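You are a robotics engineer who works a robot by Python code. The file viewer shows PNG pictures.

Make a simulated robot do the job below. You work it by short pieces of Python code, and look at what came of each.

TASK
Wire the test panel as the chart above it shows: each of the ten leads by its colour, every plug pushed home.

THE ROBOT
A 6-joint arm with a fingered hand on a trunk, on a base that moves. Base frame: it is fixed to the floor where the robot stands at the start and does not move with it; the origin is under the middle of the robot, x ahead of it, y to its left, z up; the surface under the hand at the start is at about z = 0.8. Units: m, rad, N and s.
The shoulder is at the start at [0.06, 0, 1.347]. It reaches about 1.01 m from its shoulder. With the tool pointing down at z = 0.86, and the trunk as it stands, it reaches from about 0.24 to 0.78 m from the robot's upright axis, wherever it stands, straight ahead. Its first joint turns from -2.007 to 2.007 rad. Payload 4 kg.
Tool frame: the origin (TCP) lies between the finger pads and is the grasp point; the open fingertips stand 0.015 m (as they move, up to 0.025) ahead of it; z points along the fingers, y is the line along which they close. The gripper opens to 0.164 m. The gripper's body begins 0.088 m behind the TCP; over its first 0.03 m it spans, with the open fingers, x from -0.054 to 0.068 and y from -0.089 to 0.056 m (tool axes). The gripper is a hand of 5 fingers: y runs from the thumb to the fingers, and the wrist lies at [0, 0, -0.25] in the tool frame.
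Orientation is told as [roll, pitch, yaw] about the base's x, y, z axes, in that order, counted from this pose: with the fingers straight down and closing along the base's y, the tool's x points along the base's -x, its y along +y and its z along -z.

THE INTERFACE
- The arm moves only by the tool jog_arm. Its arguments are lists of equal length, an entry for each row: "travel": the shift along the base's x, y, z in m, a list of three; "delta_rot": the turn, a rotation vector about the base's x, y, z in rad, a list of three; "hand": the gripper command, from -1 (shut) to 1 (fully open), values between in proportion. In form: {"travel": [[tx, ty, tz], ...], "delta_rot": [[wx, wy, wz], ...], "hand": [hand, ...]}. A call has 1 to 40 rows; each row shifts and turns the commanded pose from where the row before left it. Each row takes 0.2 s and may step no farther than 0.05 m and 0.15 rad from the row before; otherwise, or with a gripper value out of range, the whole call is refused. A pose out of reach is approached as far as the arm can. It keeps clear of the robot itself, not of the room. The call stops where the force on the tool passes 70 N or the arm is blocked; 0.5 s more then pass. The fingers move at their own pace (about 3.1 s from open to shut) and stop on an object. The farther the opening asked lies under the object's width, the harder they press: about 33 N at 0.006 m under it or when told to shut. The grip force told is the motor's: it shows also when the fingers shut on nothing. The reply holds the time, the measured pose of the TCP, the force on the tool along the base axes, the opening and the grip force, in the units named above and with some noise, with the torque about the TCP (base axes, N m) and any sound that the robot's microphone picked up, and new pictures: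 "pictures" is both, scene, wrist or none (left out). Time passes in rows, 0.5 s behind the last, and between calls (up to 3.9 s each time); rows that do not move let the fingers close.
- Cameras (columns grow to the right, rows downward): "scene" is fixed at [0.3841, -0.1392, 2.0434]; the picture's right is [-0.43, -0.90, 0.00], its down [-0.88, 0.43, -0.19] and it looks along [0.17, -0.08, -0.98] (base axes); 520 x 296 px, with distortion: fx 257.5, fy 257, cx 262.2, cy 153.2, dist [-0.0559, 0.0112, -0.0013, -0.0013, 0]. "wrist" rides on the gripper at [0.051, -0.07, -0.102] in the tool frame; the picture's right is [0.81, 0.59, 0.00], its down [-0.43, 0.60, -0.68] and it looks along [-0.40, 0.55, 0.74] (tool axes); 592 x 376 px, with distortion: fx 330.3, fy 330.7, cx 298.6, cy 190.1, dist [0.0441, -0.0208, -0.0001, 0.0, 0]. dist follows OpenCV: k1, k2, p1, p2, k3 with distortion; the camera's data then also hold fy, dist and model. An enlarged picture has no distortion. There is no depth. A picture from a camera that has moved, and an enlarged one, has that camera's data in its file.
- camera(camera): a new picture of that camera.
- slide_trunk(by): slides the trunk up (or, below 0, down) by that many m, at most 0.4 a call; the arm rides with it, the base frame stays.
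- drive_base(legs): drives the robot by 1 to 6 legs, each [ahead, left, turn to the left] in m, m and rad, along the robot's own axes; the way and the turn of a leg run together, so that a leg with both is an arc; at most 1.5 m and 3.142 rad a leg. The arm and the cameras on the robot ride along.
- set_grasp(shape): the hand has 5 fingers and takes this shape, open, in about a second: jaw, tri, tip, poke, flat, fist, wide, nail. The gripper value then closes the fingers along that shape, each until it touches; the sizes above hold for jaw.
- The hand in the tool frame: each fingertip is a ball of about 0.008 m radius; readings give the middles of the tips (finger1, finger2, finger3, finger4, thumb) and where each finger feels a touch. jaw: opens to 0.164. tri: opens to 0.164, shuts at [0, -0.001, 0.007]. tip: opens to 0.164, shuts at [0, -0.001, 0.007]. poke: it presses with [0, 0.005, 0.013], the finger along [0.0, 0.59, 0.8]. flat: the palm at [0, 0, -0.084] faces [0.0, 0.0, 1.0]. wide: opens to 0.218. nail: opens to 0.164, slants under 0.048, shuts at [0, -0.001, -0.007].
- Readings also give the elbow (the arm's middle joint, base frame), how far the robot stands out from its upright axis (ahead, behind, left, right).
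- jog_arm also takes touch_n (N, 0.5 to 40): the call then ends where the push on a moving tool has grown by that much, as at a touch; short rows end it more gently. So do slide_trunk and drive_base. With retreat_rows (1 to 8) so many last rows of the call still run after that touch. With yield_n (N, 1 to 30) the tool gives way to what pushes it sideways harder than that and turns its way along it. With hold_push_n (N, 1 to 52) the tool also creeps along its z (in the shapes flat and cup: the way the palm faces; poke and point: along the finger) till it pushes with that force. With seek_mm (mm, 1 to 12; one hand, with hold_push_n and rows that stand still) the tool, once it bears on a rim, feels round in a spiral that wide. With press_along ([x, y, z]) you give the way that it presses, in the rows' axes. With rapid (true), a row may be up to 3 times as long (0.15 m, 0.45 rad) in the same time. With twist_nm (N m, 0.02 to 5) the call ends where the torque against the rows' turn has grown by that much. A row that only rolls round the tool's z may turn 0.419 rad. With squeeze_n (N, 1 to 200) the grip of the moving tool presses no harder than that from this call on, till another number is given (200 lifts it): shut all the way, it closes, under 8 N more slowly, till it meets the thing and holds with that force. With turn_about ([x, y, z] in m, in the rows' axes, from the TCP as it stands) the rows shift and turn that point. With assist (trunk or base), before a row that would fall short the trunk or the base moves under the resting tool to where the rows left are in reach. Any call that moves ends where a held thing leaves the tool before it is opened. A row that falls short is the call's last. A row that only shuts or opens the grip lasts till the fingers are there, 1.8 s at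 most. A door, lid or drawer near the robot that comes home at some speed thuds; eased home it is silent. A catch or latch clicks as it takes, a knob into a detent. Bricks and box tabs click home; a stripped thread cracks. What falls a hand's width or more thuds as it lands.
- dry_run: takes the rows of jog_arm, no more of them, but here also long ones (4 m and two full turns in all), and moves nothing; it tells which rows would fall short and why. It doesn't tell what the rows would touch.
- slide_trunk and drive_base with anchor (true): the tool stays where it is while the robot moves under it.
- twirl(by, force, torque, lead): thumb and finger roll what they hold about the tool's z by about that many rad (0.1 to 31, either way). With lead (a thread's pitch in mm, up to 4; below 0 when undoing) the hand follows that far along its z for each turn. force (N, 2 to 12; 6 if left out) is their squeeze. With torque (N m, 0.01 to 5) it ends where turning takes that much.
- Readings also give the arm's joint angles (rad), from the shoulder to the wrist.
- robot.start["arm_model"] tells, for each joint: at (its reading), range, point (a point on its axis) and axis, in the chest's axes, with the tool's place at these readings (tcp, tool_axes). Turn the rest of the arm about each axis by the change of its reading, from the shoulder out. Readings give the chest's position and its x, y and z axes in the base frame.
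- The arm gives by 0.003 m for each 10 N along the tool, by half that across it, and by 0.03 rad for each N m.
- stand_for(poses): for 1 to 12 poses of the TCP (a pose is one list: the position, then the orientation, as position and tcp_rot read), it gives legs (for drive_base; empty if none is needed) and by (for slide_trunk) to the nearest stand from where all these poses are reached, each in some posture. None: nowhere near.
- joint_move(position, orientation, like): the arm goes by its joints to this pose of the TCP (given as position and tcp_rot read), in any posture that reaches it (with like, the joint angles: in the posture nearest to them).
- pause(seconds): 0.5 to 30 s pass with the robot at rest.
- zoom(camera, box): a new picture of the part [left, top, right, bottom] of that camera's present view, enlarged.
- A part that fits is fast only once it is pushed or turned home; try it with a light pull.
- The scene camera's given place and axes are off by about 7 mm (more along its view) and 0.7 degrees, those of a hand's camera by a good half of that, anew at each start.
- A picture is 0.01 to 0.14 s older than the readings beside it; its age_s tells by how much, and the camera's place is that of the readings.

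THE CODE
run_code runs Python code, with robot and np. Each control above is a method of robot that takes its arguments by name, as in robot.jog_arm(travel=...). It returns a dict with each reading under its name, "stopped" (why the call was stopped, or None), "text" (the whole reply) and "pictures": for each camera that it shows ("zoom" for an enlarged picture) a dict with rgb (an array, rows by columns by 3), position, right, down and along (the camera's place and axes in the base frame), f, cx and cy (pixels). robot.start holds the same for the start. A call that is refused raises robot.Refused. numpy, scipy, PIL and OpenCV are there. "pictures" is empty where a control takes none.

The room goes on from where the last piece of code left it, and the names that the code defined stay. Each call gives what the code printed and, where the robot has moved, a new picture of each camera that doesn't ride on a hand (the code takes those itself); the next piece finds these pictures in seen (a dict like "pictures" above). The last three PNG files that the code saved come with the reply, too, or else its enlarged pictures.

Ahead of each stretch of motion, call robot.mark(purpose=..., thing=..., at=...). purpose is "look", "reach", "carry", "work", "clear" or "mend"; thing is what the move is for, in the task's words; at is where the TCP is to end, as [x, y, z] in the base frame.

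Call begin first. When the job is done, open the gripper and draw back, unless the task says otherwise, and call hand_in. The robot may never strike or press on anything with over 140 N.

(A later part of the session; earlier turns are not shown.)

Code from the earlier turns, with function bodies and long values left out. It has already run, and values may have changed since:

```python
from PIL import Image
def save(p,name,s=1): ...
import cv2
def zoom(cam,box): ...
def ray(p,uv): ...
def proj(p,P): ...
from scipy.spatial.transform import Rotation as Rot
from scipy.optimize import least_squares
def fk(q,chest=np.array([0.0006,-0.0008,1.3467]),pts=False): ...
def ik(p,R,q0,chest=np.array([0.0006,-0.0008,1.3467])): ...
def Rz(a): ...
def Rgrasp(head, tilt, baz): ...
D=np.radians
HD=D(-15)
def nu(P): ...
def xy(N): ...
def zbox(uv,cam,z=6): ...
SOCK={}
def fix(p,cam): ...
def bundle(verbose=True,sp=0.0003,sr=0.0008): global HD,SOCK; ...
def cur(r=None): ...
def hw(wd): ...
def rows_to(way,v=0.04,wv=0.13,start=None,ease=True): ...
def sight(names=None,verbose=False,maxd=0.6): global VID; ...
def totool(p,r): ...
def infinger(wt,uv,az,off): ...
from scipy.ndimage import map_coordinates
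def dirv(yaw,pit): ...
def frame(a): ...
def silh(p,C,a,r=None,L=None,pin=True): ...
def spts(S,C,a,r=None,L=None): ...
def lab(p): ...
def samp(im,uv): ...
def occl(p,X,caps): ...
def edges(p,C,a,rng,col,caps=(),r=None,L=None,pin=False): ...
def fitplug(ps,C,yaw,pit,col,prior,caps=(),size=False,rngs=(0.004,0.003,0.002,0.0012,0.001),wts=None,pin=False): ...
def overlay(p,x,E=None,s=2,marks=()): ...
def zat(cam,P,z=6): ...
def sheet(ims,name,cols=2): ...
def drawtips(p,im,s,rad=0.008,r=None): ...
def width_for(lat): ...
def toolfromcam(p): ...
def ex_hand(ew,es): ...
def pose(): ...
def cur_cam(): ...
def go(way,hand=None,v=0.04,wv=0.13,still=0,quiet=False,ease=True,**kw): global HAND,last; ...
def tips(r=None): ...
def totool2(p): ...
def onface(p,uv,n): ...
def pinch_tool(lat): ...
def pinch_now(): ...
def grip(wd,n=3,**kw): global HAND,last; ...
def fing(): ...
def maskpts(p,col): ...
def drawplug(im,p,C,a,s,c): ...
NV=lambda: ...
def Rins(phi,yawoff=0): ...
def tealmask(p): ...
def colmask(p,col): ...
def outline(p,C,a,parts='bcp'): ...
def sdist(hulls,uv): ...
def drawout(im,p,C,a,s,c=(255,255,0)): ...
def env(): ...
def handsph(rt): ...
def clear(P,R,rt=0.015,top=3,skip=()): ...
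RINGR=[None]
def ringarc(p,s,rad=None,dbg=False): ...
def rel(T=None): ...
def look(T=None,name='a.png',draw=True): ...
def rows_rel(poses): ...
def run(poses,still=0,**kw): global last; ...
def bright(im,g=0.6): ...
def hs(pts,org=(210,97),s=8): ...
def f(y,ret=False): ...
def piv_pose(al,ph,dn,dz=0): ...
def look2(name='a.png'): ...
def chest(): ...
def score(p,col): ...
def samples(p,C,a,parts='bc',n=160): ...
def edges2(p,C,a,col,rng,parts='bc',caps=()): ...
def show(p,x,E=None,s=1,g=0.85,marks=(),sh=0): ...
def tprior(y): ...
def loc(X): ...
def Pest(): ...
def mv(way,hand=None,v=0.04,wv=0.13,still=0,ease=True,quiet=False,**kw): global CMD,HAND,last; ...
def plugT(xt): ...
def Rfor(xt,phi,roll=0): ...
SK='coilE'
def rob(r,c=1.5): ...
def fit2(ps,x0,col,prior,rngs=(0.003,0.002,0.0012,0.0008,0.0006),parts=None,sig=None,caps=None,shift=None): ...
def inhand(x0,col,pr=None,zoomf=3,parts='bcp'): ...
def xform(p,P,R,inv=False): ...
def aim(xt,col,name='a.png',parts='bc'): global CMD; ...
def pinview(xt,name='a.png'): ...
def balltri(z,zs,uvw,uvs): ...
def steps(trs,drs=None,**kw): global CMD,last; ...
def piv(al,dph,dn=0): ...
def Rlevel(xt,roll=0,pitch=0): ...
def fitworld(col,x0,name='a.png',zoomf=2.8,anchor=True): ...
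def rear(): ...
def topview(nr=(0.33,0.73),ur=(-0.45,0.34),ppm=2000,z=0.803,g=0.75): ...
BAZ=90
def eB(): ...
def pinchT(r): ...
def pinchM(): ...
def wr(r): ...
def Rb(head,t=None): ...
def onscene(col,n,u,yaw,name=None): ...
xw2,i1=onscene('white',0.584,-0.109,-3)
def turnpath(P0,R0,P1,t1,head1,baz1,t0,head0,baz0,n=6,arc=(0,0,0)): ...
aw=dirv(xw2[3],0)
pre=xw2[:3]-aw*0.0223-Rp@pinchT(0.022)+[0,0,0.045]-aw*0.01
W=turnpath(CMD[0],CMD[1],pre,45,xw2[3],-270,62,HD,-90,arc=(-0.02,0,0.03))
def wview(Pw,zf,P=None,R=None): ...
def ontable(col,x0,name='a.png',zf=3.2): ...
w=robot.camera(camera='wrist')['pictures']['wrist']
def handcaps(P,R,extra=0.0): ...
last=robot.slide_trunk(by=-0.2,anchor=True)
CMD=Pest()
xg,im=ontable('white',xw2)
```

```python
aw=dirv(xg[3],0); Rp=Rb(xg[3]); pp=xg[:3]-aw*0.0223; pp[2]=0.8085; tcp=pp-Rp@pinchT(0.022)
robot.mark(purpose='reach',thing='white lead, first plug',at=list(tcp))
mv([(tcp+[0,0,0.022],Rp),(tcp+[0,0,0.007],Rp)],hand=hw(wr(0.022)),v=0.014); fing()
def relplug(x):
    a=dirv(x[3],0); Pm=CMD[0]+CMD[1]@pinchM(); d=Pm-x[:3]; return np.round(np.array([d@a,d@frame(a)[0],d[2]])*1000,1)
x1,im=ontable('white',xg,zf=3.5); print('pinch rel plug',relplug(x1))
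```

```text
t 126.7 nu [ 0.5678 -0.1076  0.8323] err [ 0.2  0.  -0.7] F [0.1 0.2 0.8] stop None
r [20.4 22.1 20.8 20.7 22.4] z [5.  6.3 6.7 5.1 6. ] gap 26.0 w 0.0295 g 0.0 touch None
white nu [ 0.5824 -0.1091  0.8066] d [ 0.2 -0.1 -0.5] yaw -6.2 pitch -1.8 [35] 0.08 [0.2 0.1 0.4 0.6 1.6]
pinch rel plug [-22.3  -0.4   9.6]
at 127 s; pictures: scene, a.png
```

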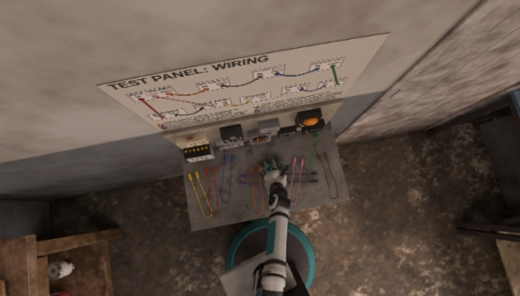

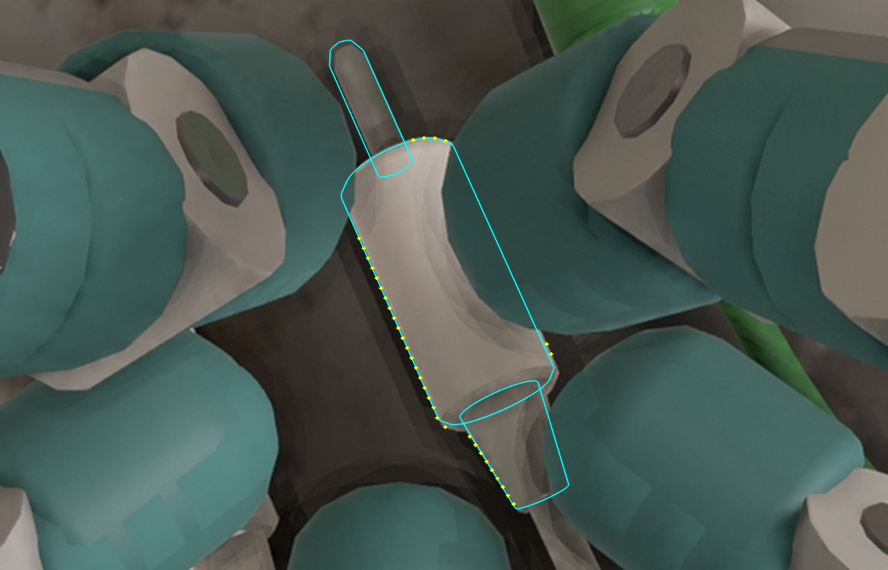

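```python
lf=frame(aw)[0]
mv([(CMD[0]+lf*0.0003-[0,0,0.004],CMD[1]),(CMD[0]+lf*0.0003-[0,0,0.012],CMD[1])],v=0.003,ease=False,touch_n=3.5); fing()
x1,i1=ontable('white',x1,zf=3.5,name=None); print('pinch rel plug',relplug(x1))
HAND=hw(wr(0.0163))
steps([[0,0,-0.0012],[0,0,0]],squeeze_n=5); fing()
x2,i2=ontable('white',x1,zf=3.5,name=None); print('pinch rel plug',relplug(x2))
sheet([i1,i2],'a.png')
```

```text
t 128.2 nu [ 0.5673 -0.1088  0.8257] err [-0.4 -1.4  4.9] F [-0.6  1.   2.2] stop stopped in row 5: the force on the tool changed by as much as was asked; the commanded pose now lies on the row's line, as far along as the tool got
r [20.7 22.1 22.3 22.1 21.3] z [5.1 6.3 5.9 7.3 6.9] gap 25.9 w 0.0277 g 0.0 touch None
white nu [ 0.5825 -0.1101  0.807 ] d [ 0.1 -1.   0.4] yaw -4.6 pitch -3.0 [47] 0.44 [0.2 0.1 0.4 0.6 1.5]
pinch rel plug [-23.8   0.1   1.7]
t 129.0 nu [ 0.5668 -0.1079  0.8239] F [0.3 0.5 0.7] stop None
r [15.7 16.7 15.7 15.4 15.7] z [5.9 5.7 5.8 5.  6. ] gap 19.2 w 0.018 g 0.1 touch [None, [0.002, 0.0129, 0.0072], [-0.003, 0.0129, 0.0072], None, None]
white nu [ 0.5831 -0.1087  0.8065] d [ 0.7  1.4 -0.5] yaw -5.9 pitch -1.5 [16] 0.15 [0.2 0.1 0.4 0.8 1.6]
pinch rel plug [-21.6  -1.2   4.1]
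at 129 s; pictures: scene, a.png
```

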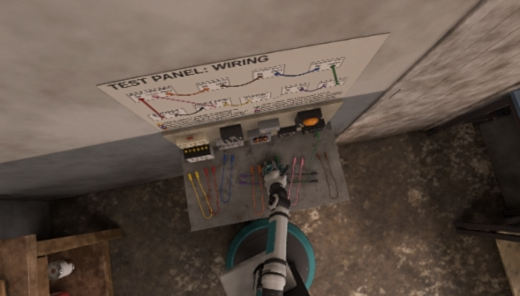

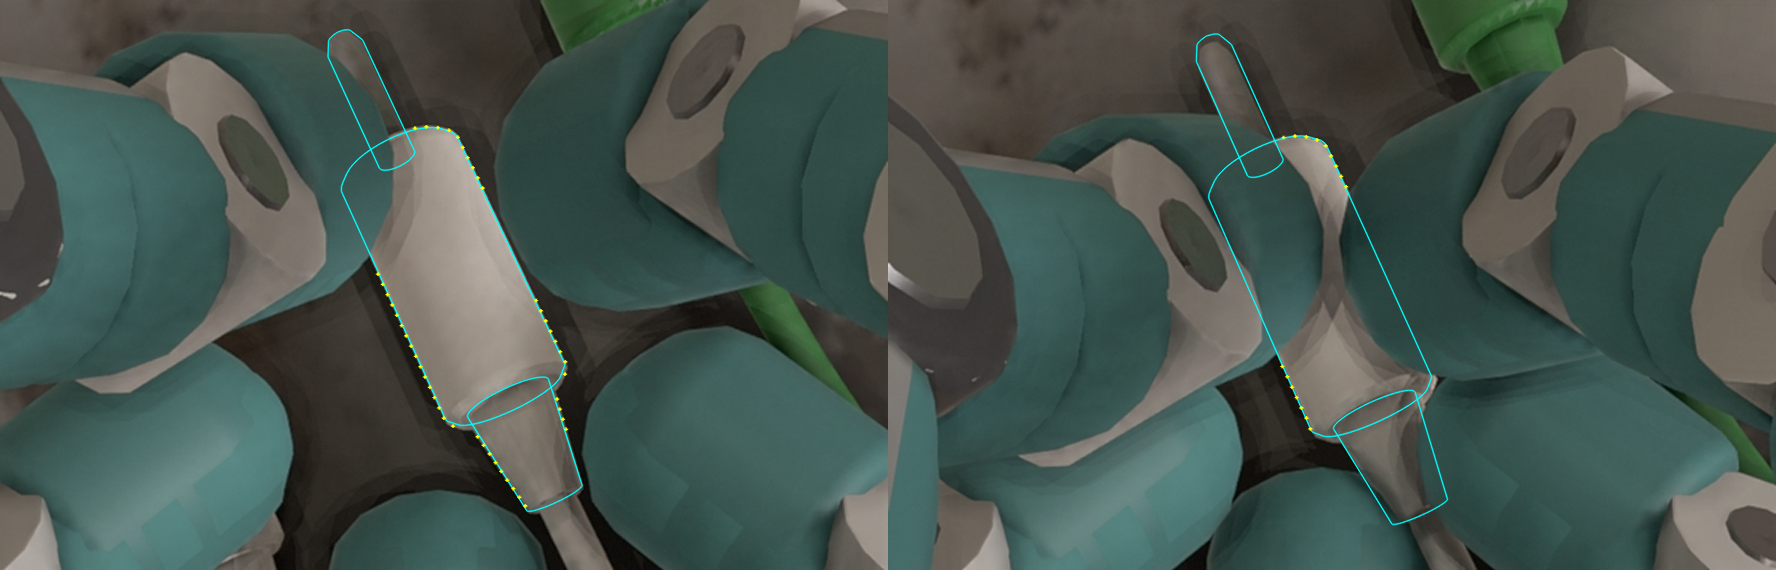

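```python
def hsteps(trs,hands,drs=None,**kw):
    global last,CMD,HAND
    drs=drs or [[0,0,0]]*len(trs)
    last=robot.jog_arm(travel=[list(map(float,t)) for t in trs],delta_rot=[list(map(float,d)) for d in drs],hand=list(hands),**kw); HAND=hands[-1]; CMD=Pest()
    print('t',last['time_s'],'nu',nu(CMD[0]),'F',np.round(nu(last.get('mean force',last['contact_force'])),1),'stop',last['stopped']); return last
h19,h15=hw(wr(0.019)),hw(wr(0.015))
hsteps([aw*0.002+[0,0,0.0012],aw*0.0005-[0,0,0.001],[0,0,-0.0017],[0,0,0]],[h19,h19,h15,h15]); fing()
x3,i1=ontable('white',x2,zf=3.5,name=None); print('pinch rel plug',relplug(x3))
XT=np.r_[CMD[1].T@(x3[:3]-CMD[0]),CMD[1].T@dirv(*x3[3:5])]
robot.mark(purpose='carry',thing='white lead, first plug, to spark unit IN',at=list(SOCK['spaI']-NV()*0.05))
mv([(CMD[0]+[0,0,0.02],CMD[1])],v=0.008); fing()
xh=np.r_[CMD[0]+CMD[1]@XT[:3],x3[3:5]]; z=wview(xh[:3],3.5); i2=show(z,xh,None,1.5,None)
sheet([i1,i2],'a.png')
```

```text
t 130.7 nu [ 0.5695 -0.1069  0.8231] F [-0.6  0.4  1.1] stop None
r [11.3 14.3 13.6 11.6 11.9] z [3.9 5.3 5.6 4.1 3.9] gap 19.2 w 0.0177 g 5.3 touch [None, [0.0049, 0.008, 0.0053], [-0.0049, 0.0077, 0.0054], None, None]
white nu [ 0.5872 -0.1076  0.8065] d [4.1 1.1 0. ] yaw -6.6 pitch -1.5 [11] 0.24 [0.3 0.3 0.4 2.4 1.7]
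pinch rel plug [-21.   -1.6   5.6]
t 132.1 nu [ 0.5697 -0.1077  0.8426] err [ 0.2 -0.8 -0.5] F [ 0.6 -0.6 -0.7] stop None
r [11.3 14.3 13.6 11.6 11.9] z [3.9 5.3 5.6 4.1 3.9] gap 19.2 w 0.0166 g 4.4 touch [None, [0.0047, 0.0083, 0.0052], [-0.005, 0.0074, 0.0066], None, None]
at 132 s; pictures: scene, a.png
```

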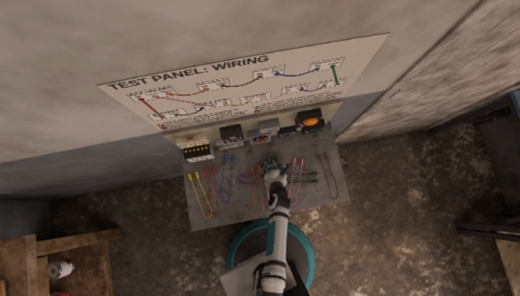

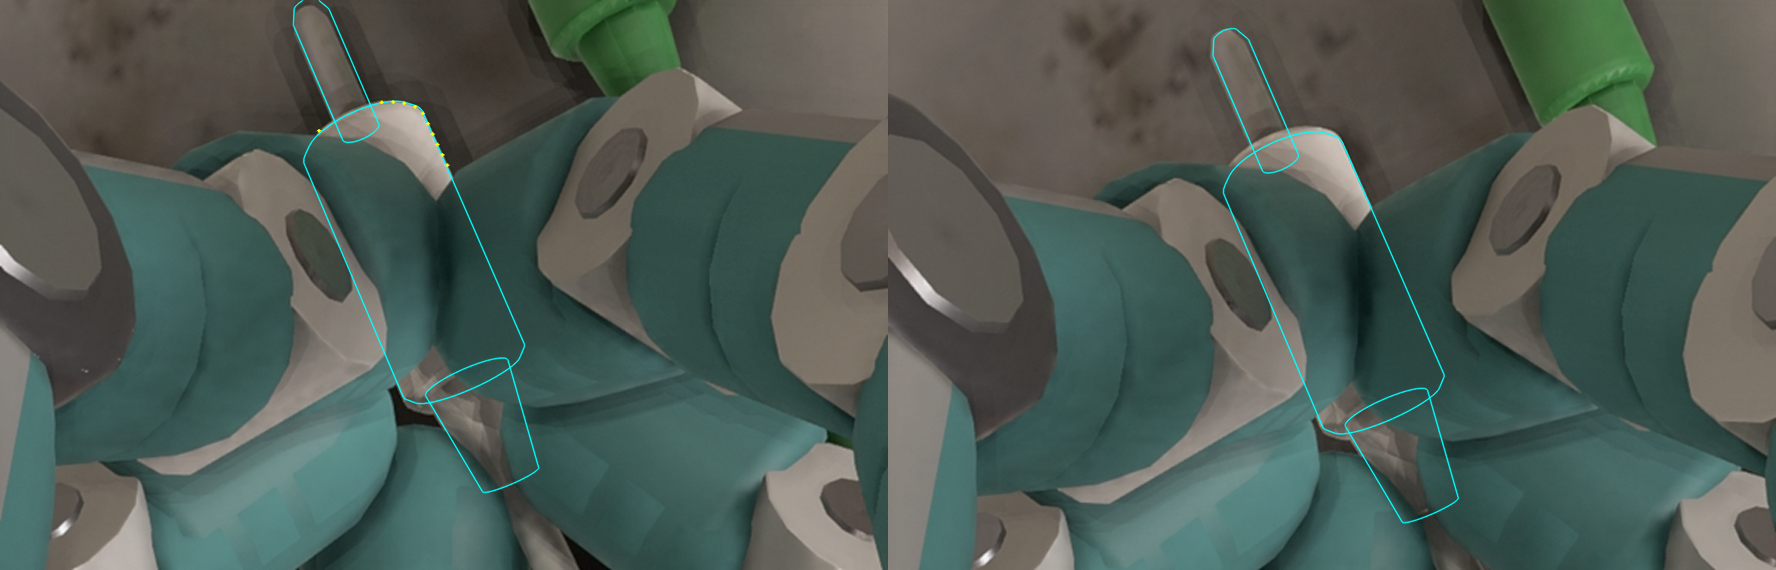

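```python
def toW(XT,P=None,R=None):
    P=CMD[0] if P is None else P; R=CMD[1] if R is None else R
    a=R@XT[3:6]; return np.r_[P+R@XT[:3],np.arctan2(a[1],a[0]),np.arcsin(a[2])]
def toT(x,P=None,R=None):
    P=CMD[0] if P is None else P; R=CMD[1] if R is None else R
    return np.r_[R.T@(x[:3]-P),R.T@dirv(*x[3:5])]
def fingcaps(P,R,rad=0.0092):
    out=[];k=np.array([0,0,1.])
    for T,az in zip(np.array(last['fingertips']),(-18,54,126,198,270)):
        e=np.array([np.cos(D(az)),np.sin(D(az)),0]); r_=T@e
        pts=[T,T+e*0.017-k*0.0165,e*(0.0585+(r_-0.028)*0.75)+k*-0.040,e*0.044+k*-0.09]
        for A,B,rr in zip(pts[:-1],pts[1:],(rad,0.0105,0.012)):
            for t in np.linspace(0,1,7): out.append((P+R@(A+(B-A)*t),rr))
    return out
def cropat(p,im,Pw,s,w=220,hh=285):
    c=((proj(p,Pw)[0]+0.5)*s).astype(int); im=np.pad(im,((600,600),(600,600),(0,0))); return im[c[1]+600-hh:c[1]+600+hh,c[0]+600-w:c[0]+600+w]
def heldfit(col,XT,use_scene=True,pit=None,parts='bp',name='a.png',sv=0.001):
    x0=toW(XT); a0=dirv(*x0[3:5]); z=wview(x0[:3]+a0*0.008,3.5); zs=zat('scene',x0[:3]+a0*0.015,6); caps=fingcaps(*CMD); Pm=CMD[0]+CMD[1]@pinchM()
    def prior(y):
        a=dirv(*y[3:5]); e1,e2=frame(a); d=Pm-y[:3]
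        return np.array([d@e1/0.0005,d@e2/sv,(d@a+0.0195)/0.0015]+([(y[4]-pit[0])/pit[1]] if pit else []))
    ps=[z,zs] if use_scene else [z]
    x,E,q=fit2(ps,x0,col,prior,rngs=(0.002,0.0015,0.0009,0.0007,0.0006),parts=[parts]*len(ps),sig=[0.00015,0.0004][:len(ps)],shift=[0,0.0008][:len(ps)],caps=[caps]*len(ps))
    a=dirv(*x[3:5]); e1,e2=frame(a); d=Pm-x[:3]
    print('held: yaw',round(np.degrees(x[3]-HD),1),'pitch',round(np.degrees(x[4]),1),'pinch',np.round(np.array([d@a,d@e1,d@e2])*1000,1),q['n'],q['med'],q['sd'],np.round(nu(q['sh'][-3:])*1000,1))
    i1=show(z,x,E[0],1.5,None); i2=cropat(zs,show(zs,x,None,6,0.85,sh=q['sh'][-3:]),x[:3]+a*0.01,6); i3=cropat(zs,bright(overlay(zs,None,None,6),0.85),x[:3]+a*0.01,6)
    Image.fromarray(np.hstack([i1[:570],i2,i3])).save(name); return toT(x)
print(last['fingertips'])
XT1=heldfit('white',XT,False,name='b.png'); XT2=heldfit('white',XT1,True)
```

```text
[[0.0106, -0.0038, 0.0039], [0.0098, 0.0104, 0.0053], [-0.0094, 0.0098, 0.0056], [-0.0109, -0.004, 0.0041], [-0.0006, -0.0119, 0.0039]]
held: yaw -4.3 pitch -5.3 pinch [-20.5   0.4   0.2] [36] 0.21 [0.4 0.1 0.8 0.4 0.8] [ 0. -0. -0.]
held: yaw -4.6 pitch -5.7 pinch [-20.7   0.2   0.2] [37, 40] 0.23 [0.3 0.1 0.7 0.3 0.7] [0.9 0.4 0.2]
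at 132 s; pictures: b.png, a.png
```

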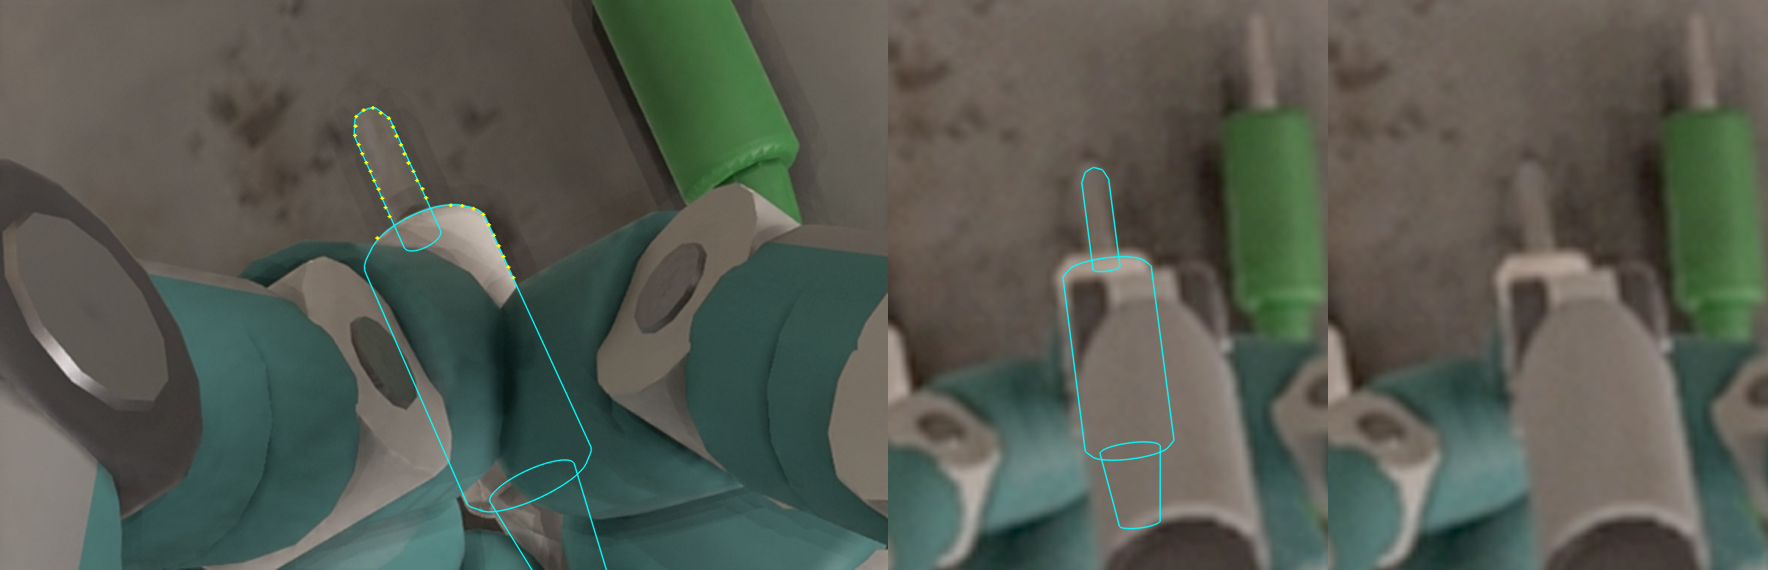

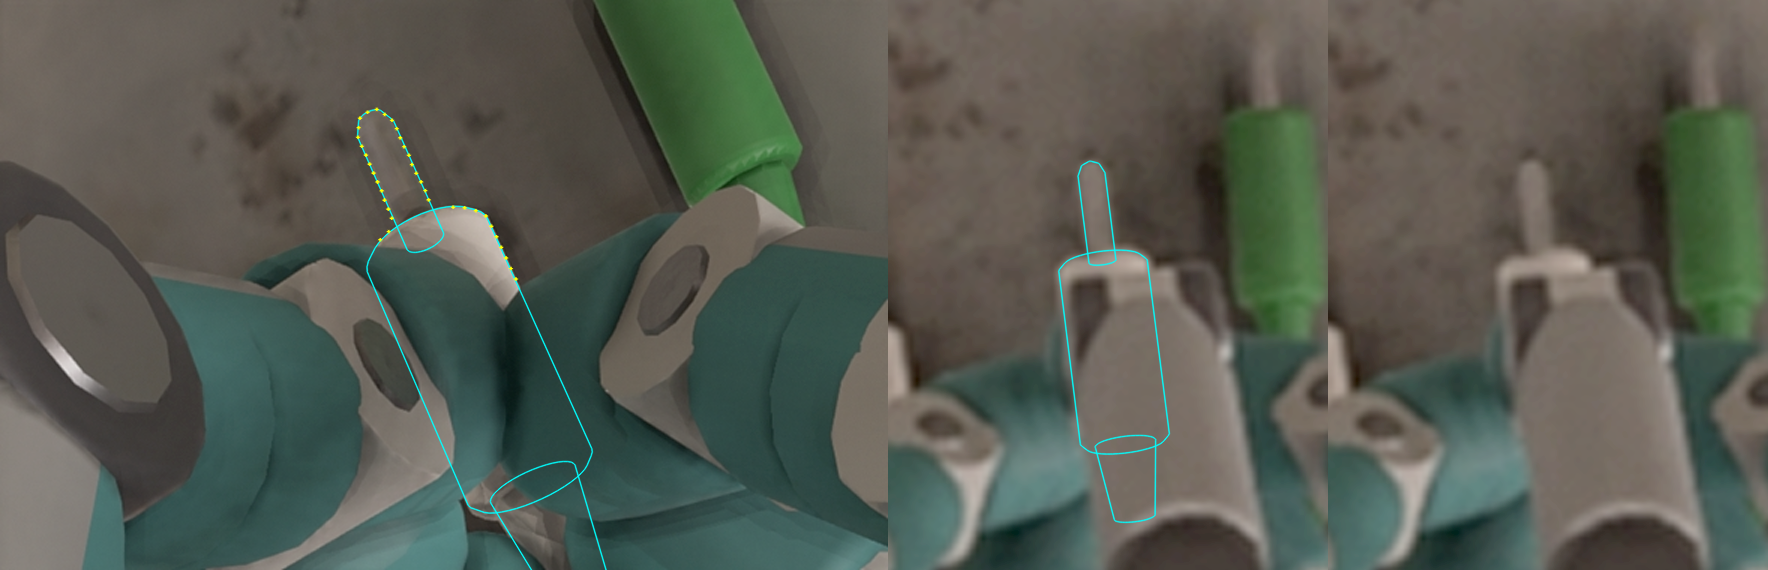

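```python
BALL=0.0263-0.0018
def Rlev(XT,roll=0,pitch=0):
    R0=Rb(HD); a=R0@XT[3:6]; yw=np.arctan2(a[1],a[0]); pt=np.arcsin(a[2])
    R=Rot.from_rotvec(xy([0,1,0])*(pt-pitch)).as_matrix()@Rz(HD-yw)@R0
    return Rot.from_rotvec(NV()*roll).as_matrix()@R
def ballT(XT): return XT[:3]+XT[3:6]*BALL
def ring2(p,s,caps,r0=None,dbg=None):
    """centre of the socket's yellow ring in the face plane, from its outer edge"""
    S=SOCK[s]; uu=xy([0,1,0]); zz=np.array([0,0,1.]); c=np.zeros(2); r0=r0 or RINGR[0] or 0.008
    im=cv2.GaussianBlur(p['rgb'].astype(np.float32),(0,0),0.8); ych=((im[...,0]+im[...,1])/2-im[...,2])/(im.sum(-1)/3+25); H_,W_=ych.shape
    for rng in (0.0035,0.002,0.0012):
        th=np.linspace(0,2*np.pi,96,endpoint=False); rs=r0+np.linspace(-rng,rng,41)
        G=S+(c[0]+rs[None,:,None]*np.cos(th)[:,None,None])*uu+(c[1]+rs[None,:,None]*np.sin(th)[:,None,None])*zz
        uv=proj(p,G.reshape(-1,3)).reshape(96,41,2); v=map_coordinates(ych,[uv[...,1],uv[...,0]],order=1,mode='nearest')
        g=-np.gradient(cv2.GaussianBlur(v,(7,1),1.5),axis=1); k=g.argmax(1)
        ins=(uv[...,0].min(1)>1)&(uv[...,0].max(1)<W_-2)&(uv[...,1].min(1)>1)&(uv[...,1].max(1)<H_-2)
        ok=ins&(v[:,0]>0.30)&(v[:,-1]<v[:,0]-0.17)&(k>0)&(k<40)
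        pts=np.c_[c[0]+rs[k]*np.cos(th),c[1]+rs[k]*np.sin(th)]
        if len(caps): ok&=occl(p,S+pts[:,:1]*uu+pts[:,1:]*zz,caps)
        if ok.sum()<8: return None
        q=pts[ok]; rr=least_squares(lambda y:np.r_[(np.linalg.norm(q-y[:2],axis=1)-y[2])/0.0002,(y[2]-r0)/0.00005,y[:2]/0.003],np.r_[c,r0],loss='cauchy',x_scale=1e-3); c=rr.x[:2]
    return S+c[0]*uu+c[1]*zz,int((np.abs(rr.fun[:len(q)])<2).sum()),S+q[:,:1]*uu+q[:,1:]*zz
def plugcaps(x):
    a=dirv(*x[3:5]); return [(x[:3]+a*t,0.0066) for t in np.linspace(-0.012,0.009,6)]+[(x[:3]+a*t,0.0025) for t in np.linspace(0.013,0.0245,7)]
def drawring(im,p,S,s,c=(0,255,0)):
    th=np.linspace(0,2*np.pi,60); 
    for r_ in (0.008,0.0022):
        q=proj(p,S+r_*np.cos(th)[:,None]*xy([0,1,0])+r_*np.sin(th)[:,None]*np.array([0,0,1.])); cv2.polylines(im,[np.round(((q+0.5)*s-0.5)*16).astype(np.int32)],True,c,1,cv2.LINE_AA,4)
    return im
def aimB(col,XT,name='a.png',parts='bp',sv=0.001,scene=True):
    """anchor the hand's pose on the ring, then fit the plug in both cameras"""
    global CMD
    x0=toW(XT); a0=dirv(*x0[3:5]); z=wview(x0[:3]+a0*0.02,4.0)
    o=ring2(z,SK,fingcaps(*CMD)+plugcaps(x0)); dS=np.zeros(3)
    if o and o[1]>=14:
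        dS=o[0]-SOCK[SK]; CMD=(CMD[0]-dS,CMD[1]); z=xform(z,-dS,np.eye(3)); x0=toW(XT)
    zs=zat('scene',SOCK[SK]-NV()*0.01,6); caps=fingcaps(*CMD); Pm=CMD[0]+CMD[1]@pinchM()
    def prior(y):
        a=dirv(*y[3:5]); e1,e2=frame(a); d=Pm-y[:3]
        return np.array([d@e1/0.0005,d@e2/sv,(d@a+0.020)/0.0015])
    k=2 if scene else 1
    x,E,q=fit2([z,zs][:k],x0,col,prior,rngs=(0.002,0.0015,0.0009,0.0007,0.0006),parts=[parts]*k,sig=[0.00015,0.0004][:k],shift=[0,0.0006][:k],caps=[caps]*k)
    a=dirv(*x[3:5]); e1,e2=frame(a); d=Pm-x[:3]; rl=nu(x[:3]+a*BALL-SOCK[SK]); sh=q['sh'][-3:]
    print('ring',np.round(nu(dS)*1000,1),o and o[1],'| ball rel',np.round(rl*1000,1),'yaw',round(np.degrees(x[3]-HD),1),'pitch',round(np.degrees(x[4]),1),'pinch',np.round(np.array([d@a,d@e1,d@e2])*1000,1),q['n'],q['med'],q['sd'],'sh',np.round(nu(sh)*1000,1))
    i0=bright(overlay(z,None,None,1.5),0.85); i1=drawring(show(z,x,E[0],1.5),z,SOCK[SK],1.5); B=x[:3]+a*0.02
    i2=cropat(zs,drawring(show(zs,x,None,6,0.85,sh=sh),zs,SOCK[SK],6),B,6,170); i3=cropat(zs,bright(overlay(zs,None,None,6),0.85),B,6,170)
    Image.fromarray(np.hstack([cropat(z,i0,B,1.5,250),cropat(z,i1,B,1.5,250),i3,i2])).save(name); return toT(x),rl
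SK='spaI'; XT=XT2; Ri=Rlev(XT); tg=SOCK[SK]-NV()*0.0078-Ri@ballT(XT)
print(clear(tg+NV()*0.02,Ri,0.012))
mv([(tg-NV()*0.025-[0,0,0.005],Ri),(tg,Ri)],v=0.016,wv=0.05); fing()
XT,rl=aimB('white',XT)
```

```text
[(8.6, 'spa', 'f5.0'), (27.8, 'sta', 'f4.1'), (33.4, 'coils', 'f4.2')]
t 134.3 nu [ 0.6431 -0.1758  0.8779] err [ 0.9 -1.6  0.2] F [-0.4 -0.1 -0.4] stop None
r [11.3 14.3 13.6 11.6 12.4] z [3.9 5.3 5.6 4.1 5.3] gap 19.2 w 0.0166 g 5.0 touch [None, [0.0047, 0.0085, 0.0065], [-0.0048, 0.0073, 0.0058], None, None]
ring [ 0.   2.4 -2.7] 87 | ball rel [-6.4 -2.1  0.7] yaw 1.1 pitch -0.5 pinch [-21.8   0.2   1.9] [36, 43] 0.57 [0.4 0.1 0.6 0.4 0.9] sh [1.2 1.  0.2]
at 134 s; pictures: scene, a.png
```

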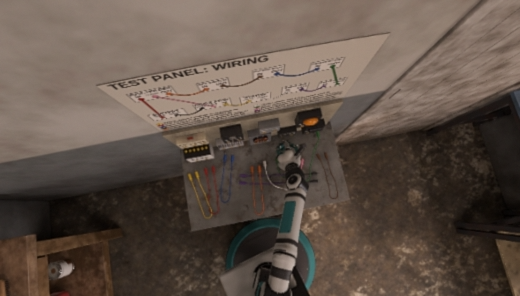

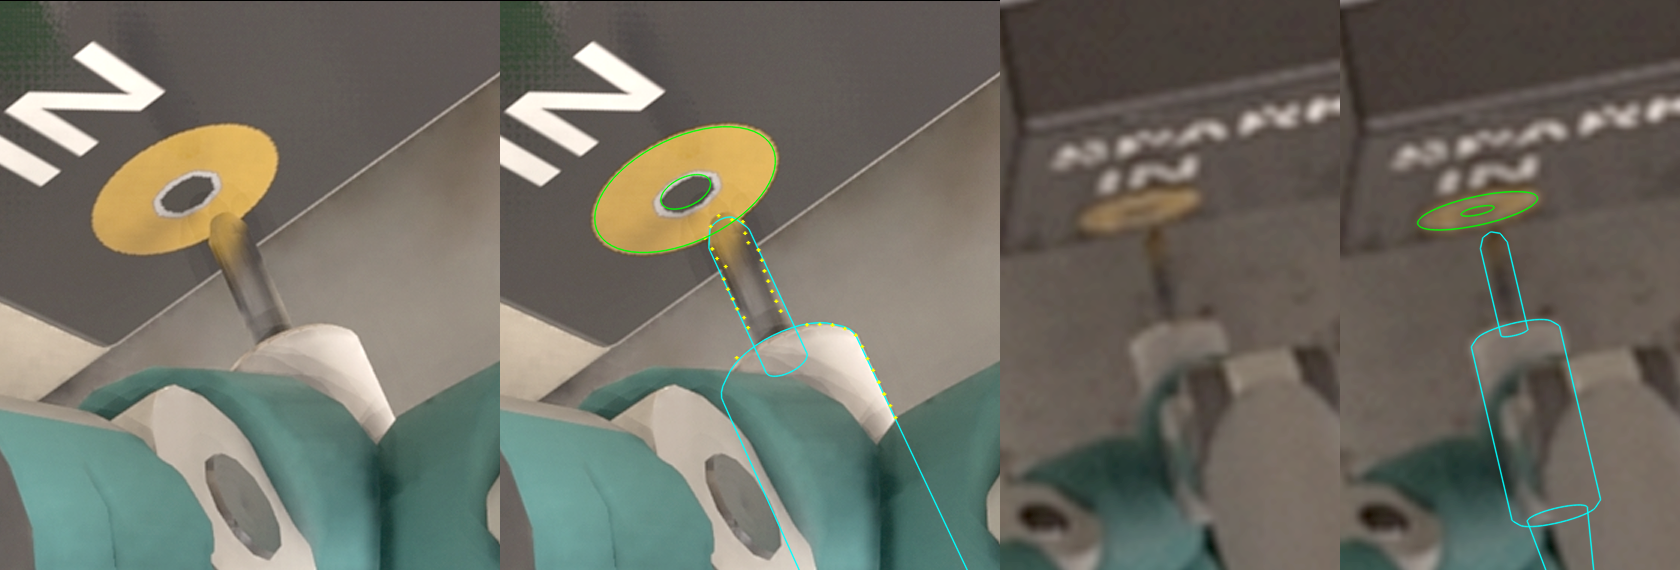

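```python
def perp_shift(p,dS,S):
    r=S-p['position']; r/=np.linalg.norm(r); return dS-r*(dS@r),r
def ringscene(zs,s,caps):
    """image shift of the ring in the scene picture by matching its yellow area; returns a world shift across the ray"""
    S=SOCK[s]; im=zs['rgb'].astype(np.float32); ych=cv2.GaussianBlur(((im[...,0]+im[...,1])/2-im[...,2])/(im.sum(-1)/3+25),(0,0),0.6)
    g=np.linspace(-0.008,0.008,33); A,B=np.meshgrid(g,g); rr=np.hypot(A,B); k=(rr<0.008)&(rr>0.003)
    X=S+A[k][:,None]*xy([0,1,0])+B[k][:,None]*np.array([0,0,1.]); uv=proj(zs,X)
    c=proj(zs,S)[0]; x0,y0=int(c[0])-24,int(c[1])-14; T=np.zeros((28*4,48*4),np.float32)
    th=np.linspace(0,2*np.pi,60); q=proj(zs,S+0.0081*np.cos(th)[:,None]*xy([0,1,0])+0.0081*np.sin(th)[:,None]*np.array([0,0,1.]))
    cv2.fillPoly(T,[np.round(((q-[x0,y0]+0.5)*4-0.5)*16).astype(np.int32)],1.0,cv2.LINE_AA,4)
    q=proj(zs,S+0.003*np.cos(th)[:,None]*xy([0,1,0])+0.003*np.sin(th)[:,None]*np.array([0,0,1.])); cv2.fillPoly(T,[np.round(((q-[x0,y0]+0.5)*4-0.5)*16).astype(np.int32)],0.0,cv2.LINE_AA,4)
    T=cv2.GaussianBlur(T,(0,0),4*0.9); yy,xx=np.mgrid[0:28*4:2,0:48*4:2]; Ts=T[yy,xx]; m=cv2.dilate((T>0.1).astype(np.uint8),np.ones((13,13)))[yy,xx]>0
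    best=(-2,0,0)
    for dx in np.arange(-3,3.01,0.125):
        for dy in np.arange(-3,3.01,0.125):
            v=map_coordinates(ych,[(yy[m]+0.5)/4-0.5+y0+dy,(xx[m]+0.5)/4-0.5+x0+dx],order=1); cc=np.corrcoef(v,Ts[m])[0,1]
            if cc>best[0]: best=(cc,dx,dy)
    dep=(S-zs['position'])@zs['along']; d=zs['position']+ray(zs,c+best[1:])[0]*dep-S
    return perp_shift(zs,d,S)[0],best[0]
SCSH={}
def aimB(col,XT,name='a.png',parts='bp',sv=0.001,scene=True,ax=0.0205):
    """anchor both pictures on the ring, then fit the plug in both"""
    global CMD
    x0=toW(XT); a0=dirv(*x0[3:5]); z=wview(x0[:3]+a0*0.02,4.0)
    o=ring2(z,SK,fingcaps(*CMD)+plugcaps(x0)); dS=np.zeros(3); r=perp_shift(z,dS,SOCK[SK])[1]
    if o and o[1]>=14:
        dS,r=perp_shift(z,o[0]-SOCK[SK],SOCK[SK]); CMD=(CMD[0]-dS,CMD[1]); z=xform(z,-dS,np.eye(3)); x0=toW(XT)
    zs=zat('scene',SOCK[SK]-NV()*0.01,6); caps=fingcaps(*CMD); Pm=CMD[0]+CMD[1]@pinchM(); cc=0
    if scene:
        ds,cc=ringscene(zs,SK,caps)
        if cc>0.75: zs=xform(zs,-ds,np.eye(3)); SCSH[SK]=ds
        else: ds=SCSH.get(SK,np.zeros(3)); zs=xform(zs,-ds,np.eye(3))
    else: ds=np.zeros(3)
    e1,e2=frame(a0); Cv=np.outer(e1,e1)*0.0005**2+np.outer(e2,e2)*sv**2+np.outer(a0,a0)*0.001**2+(np.outer(r,r)*0.0012**2 if scene else 0); Lw=np.linalg.cholesky(np.linalg.inv(Cv)).T
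    def prior(y): return Lw@(Pm-y[:3]+dirv(*y[3:5])*ax)
    k=2 if scene else 1
    x,E,q=fit2([z,zs][:k],x0,col,prior,rngs=(0.002,0.0015,0.0009,0.0007,0.0006),parts=[parts,'b'][:k],sig=[0.00015,0.0004][:k],shift=[0,0.0002 if cc>0.75 else 0.0006][:k],caps=[caps]*k)
    a=dirv(*x[3:5]); e1,e2=frame(a); d=Pm-x[:3]; rl=nu(x[:3]+a*BALL-SOCK[SK]); sh=q['sh'][-3:]
    print('ring',np.round(nu(dS)*1000,1),o and o[1],'scene',np.round(nu(ds)*1000,1),round(cc,2),'| ball rel',np.round(rl*1000,1),'yaw',round(np.degrees(x[3]-HD),1),'pitch',round(np.degrees(x[4]),1),'pinch',np.round(np.array([d@a,d@e1,d@e2])*1000,1),q['n'],q['med'],q['sd'],'sh',np.round(nu(sh)*1000,1))
    i0=bright(overlay(z,None,None,1.5),0.85); i1=drawring(show(z,x,E[0],1.5),z,SOCK[SK],1.5); B=x[:3]+a*0.02
    i2=cropat(zs,drawring(show(zs,x,E[-1] if scene else None,6,0.85,sh=sh),zs,SOCK[SK],6),B,6,170); i3=cropat(zs,bright(overlay(zs,None,None,6),0.85),B,6,170)
    Image.fromarray(np.hstack([cropat(z,i0,B,1.5,250),cropat(z,i1,B,1.5,250),i3,i2])).save(name); return toT(x),rl
CMD=(CMD[0]+xy([0,0.0024,-0.0027]),CMD[1])
XTa,rl=aimB('white',XT2,'b.png',scene=False); XT,rl=aimB('white',XT2); print(XT2,XTa,XT,RINGR)
```

```text
ring [-1.8  1.7 -0.6] 86 scene [0. 0. 0.] 0 | ball rel [-5.8 -2.3  1.1] yaw 0.1 pitch 0.9 pinch [-20.6   0.3   0.5] [37] 0.51 [0.4 0.1 0.7 0.4 0.9] sh [ 0. -0. -0.]
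ring [ 0. -0.  0.] 86 scene [ 0.1 -0.4  0.1] 0.91 | ball rel [-4.4 -1.1 -1.8] yaw 0.8 pitch 0.3 pinch [-22.   -0.1   2.9] [36, 14] 0.44 [0.3 0.1 0.5 0.4 1. ] sh [-0.1  0.2 -0. ]
[ 0.0002 -0.0029  0.0215 -0.0077 -0.6382  0.7699] [ 0.0003 -0.003   0.0215 -0.0102 -0.6497  0.7602] [-0.0005 -0.0018  0.0242 -0.0238 -0.642   0.7664] [0.008]
at 134 s; pictures: b.png, a.png
```

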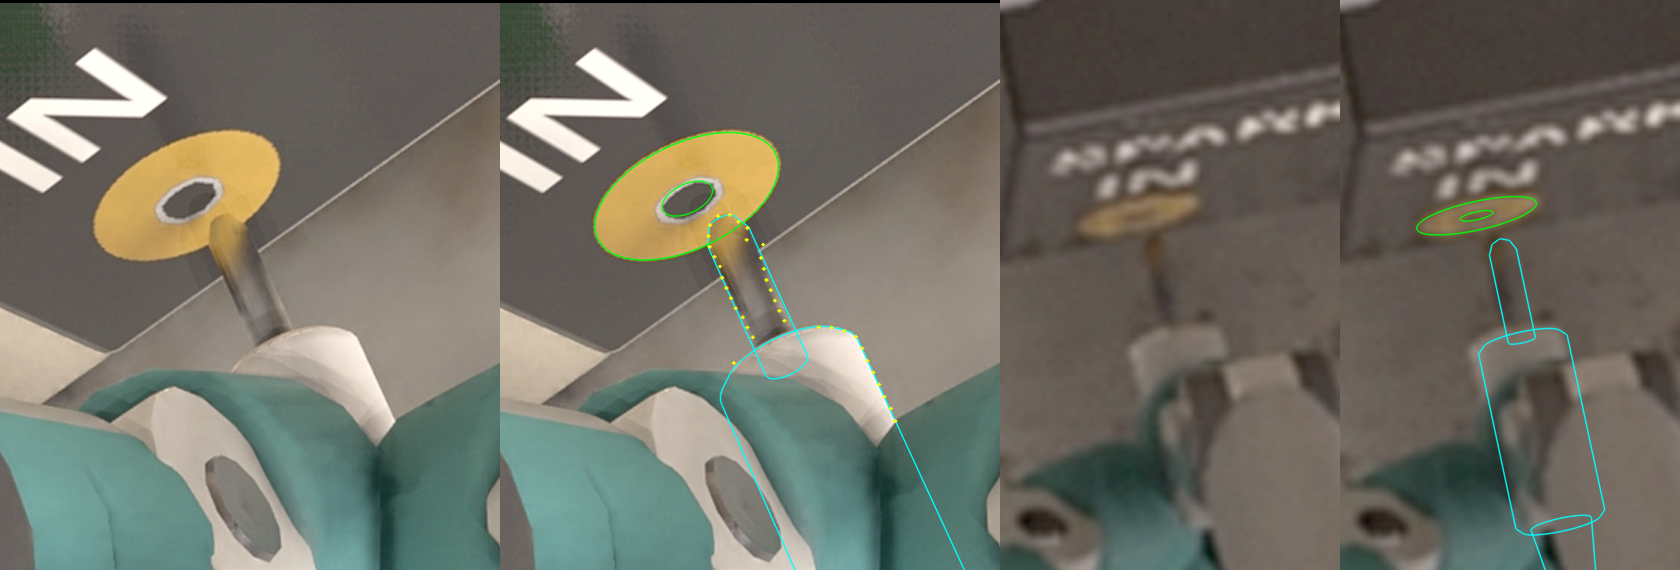

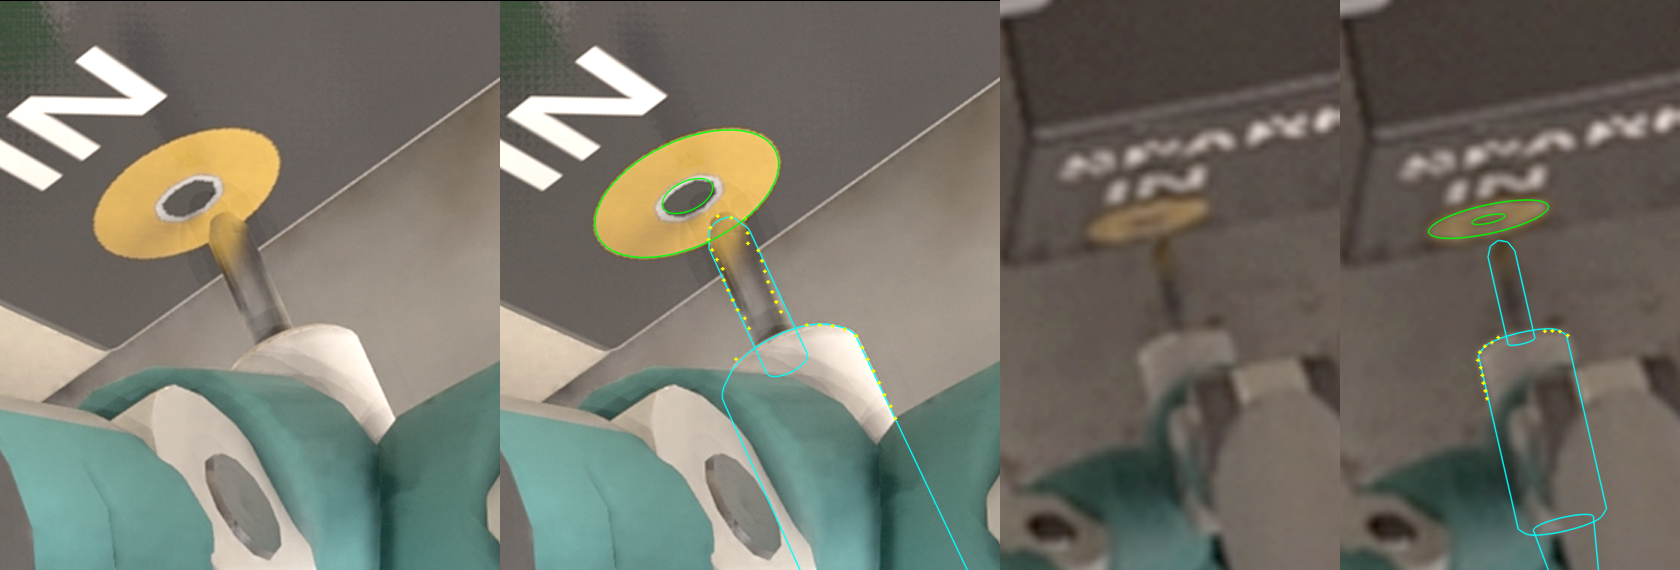

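```python
robot.mark(purpose='work',thing='white lead, first plug, into spark unit IN',at=list(CMD[0]+NV()*0.017))
P0=CMD[0].copy()
mv([(P0+xy([0.001,0.0015,0.001]),CMD[1]),(P0+xy([0.012,0.0015,0.001]),CMD[1])],v=0.0012,ease=False,touch_n=2.5); fing()
XT,rl=aimB('white',XT)
```

```text
t 137.1 nu [ 0.6518 -0.1743  0.8786] err [-4.4  0.6 -0.7] F [-0.9  0.2  0.3] stop stopped in row 10: the force on the tool changed by as much as was asked; the commanded pose now lies on the row's line, as far along as the tool got
r [11.3 14.3 13.6 11.6 12.4] z [3.9 5.3 5.6 4.1 5.3] gap 19.2 w 0.0166 g 5.3 touch [None, [0.0051, 0.0079, 0.0061], [-0.0046, 0.0072, 0.0058], None, None]
ring [-0.  -0.9 -0.3] 86 scene [ 0.1 -0.6  0.1] 0.9 | ball rel [ 2.7  1.1 -3.7] yaw 1.0 pitch -7.3 pinch [-21.8   0.7  -0.7] [35, 12] 0.47 [0.3 0.1 0.5 0.4 0.9] sh [-0.2  0.1 -0.1]
at 137 s; pictures: scene, a.png
```

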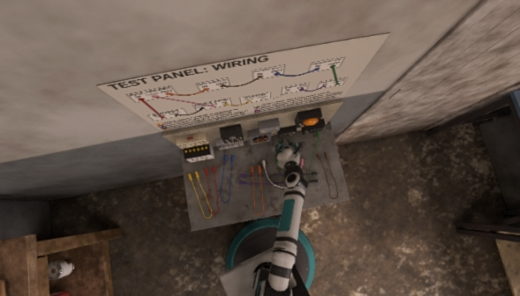

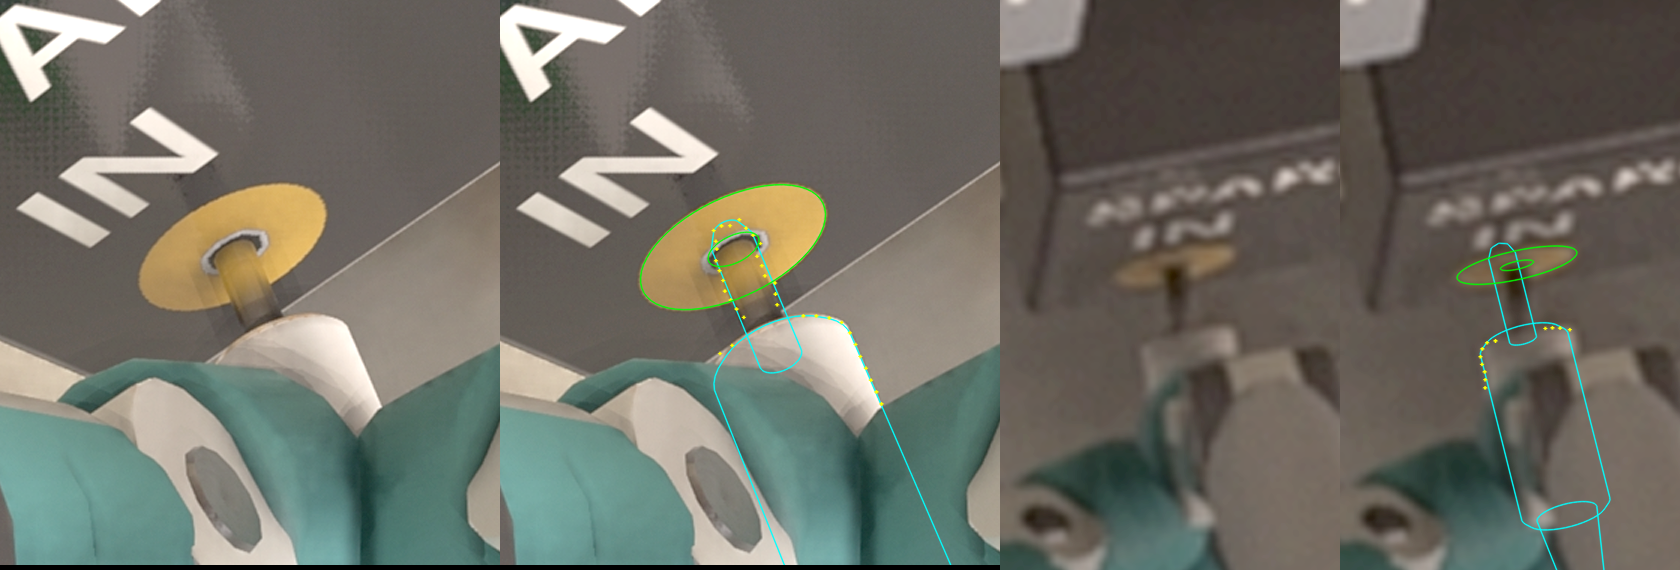

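```python
def engfit(col,name='a.png',d0=0.006,scene=True):
    """plug with its pin in the hole: gap between barrel and face, and its direction"""
    global CMD
    x0=np.r_[SOCK[SK]-NV()*(d0+0.0125),HD,0]; z=wview(SOCK[SK]-NV()*0.005,4.0)
    o=ring2(z,SK,fingcaps(*CMD)+plugcaps(x0)); dS=np.zeros(3)
    if o and o[1]>=14: dS,r=perp_shift(z,o[0]-SOCK[SK],SOCK[SK]); z=xform(z,-dS,np.eye(3))
    Ph=CMD[0]-dS; zs=xform(zat('scene',SOCK[SK]-NV()*0.01,6),-SCSH.get(SK,np.zeros(3)),np.eye(3)); caps=fingcaps(Ph,CMD[1])
    def prior(y):
        a=dirv(*y[3:5]); t=((SOCK[SK]-y[:3])@NV())/(a@NV()); d=nu(y[:3]+a*t-SOCK[SK]); return np.r_[d[1:]/0.0002,(y[3]-HD)/0.05,y[4]/0.05]
    k=2 if scene else 1
    x,E,q=fit2([z,zs][:k],x0,col,prior,rngs=(0.004,0.003,0.002,0.0012,0.0007),parts=['b','b'][:k],sig=[0.00015,0.0005][:k],shift=[0,0.0003][:k],caps=[caps]*k)
    a=dirv(*x[3:5]); gap=-(x[:3]+a*0.0125-SOCK[SK])@NV(); pr=nu(Ph+CMD[1]@pinchM()-SOCK[SK])
    print('gap',round(gap*1000,1),'yaw',round(np.degrees(x[3]-HD),1),'pitch',round(np.degrees(x[4]),1),'pinch rel',np.round(pr*1000,1),'ring',np.round(nu(dS)*1000,1),o and o[1],q['n'],q['sd'])
    B=SOCK[SK]-NV()*0.006; i0=bright(overlay(z,None,None,1.5),0.85); i1=drawring(show(z,x,E[0],1.5),z,SOCK[SK],1.5)
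    i2=cropat(zs,drawring(show(zs,x,None,6,0.85,sh=q['sh'][-3:] if scene else 0),zs,SOCK[SK],6),B,6,170); i3=cropat(zs,bright(overlay(zs,None,None,6),0.85),B,6,170)
    Image.fromarray(np.hstack([cropat(z,i0,B,1.5,250),cropat(z,i1,B,1.5,250),i3,i2])).save(name); return gap,x
def heard(): return [l for l in last['text'].split('\n') if 'heard' in l or 'snap' in l or 'click' in l]
g,x=engfit('white','b.png',0.009)
mv([(CMD[0]+NV()*0.009,CMD[1])],v=0.0012,ease=False,touch_n=8); fing(); print(heard())
g,x=engfit('white','a.png',0.005)
```

```text
gap 9.5 yaw -1.7 pitch 1.4 pinch rel [-43.4   1.    1.5] ring [-0. -0. -0.] 87 [13, 12] [0.3 0.2 0.7 0.9 1.9]
t 139.0 nu [ 0.6568 -0.1755  0.8777] err [-4.1 -2.  -1.3] F [-7.3 -0.3 -0.6] stop None
r [11.3 14.3 13.6 10.9 11.3] z [3.9 5.3 5.6 3.5 5.1] gap 19.2 w 0.0166 g 5.2 touch [None, [0.0042, 0.0097, 0.0063], [-0.0038, 0.0073, 0.007], None, None]
[]
gap 2.5 yaw -5.1 pitch -2.1 pinch rel [-34.4   1.    1.5] ring [0. 0. 0.] 11 [8, 0] [0.4 0.3 0.7 1.8 2.6]
at 139 s; pictures: scene, b.png, a.png
```

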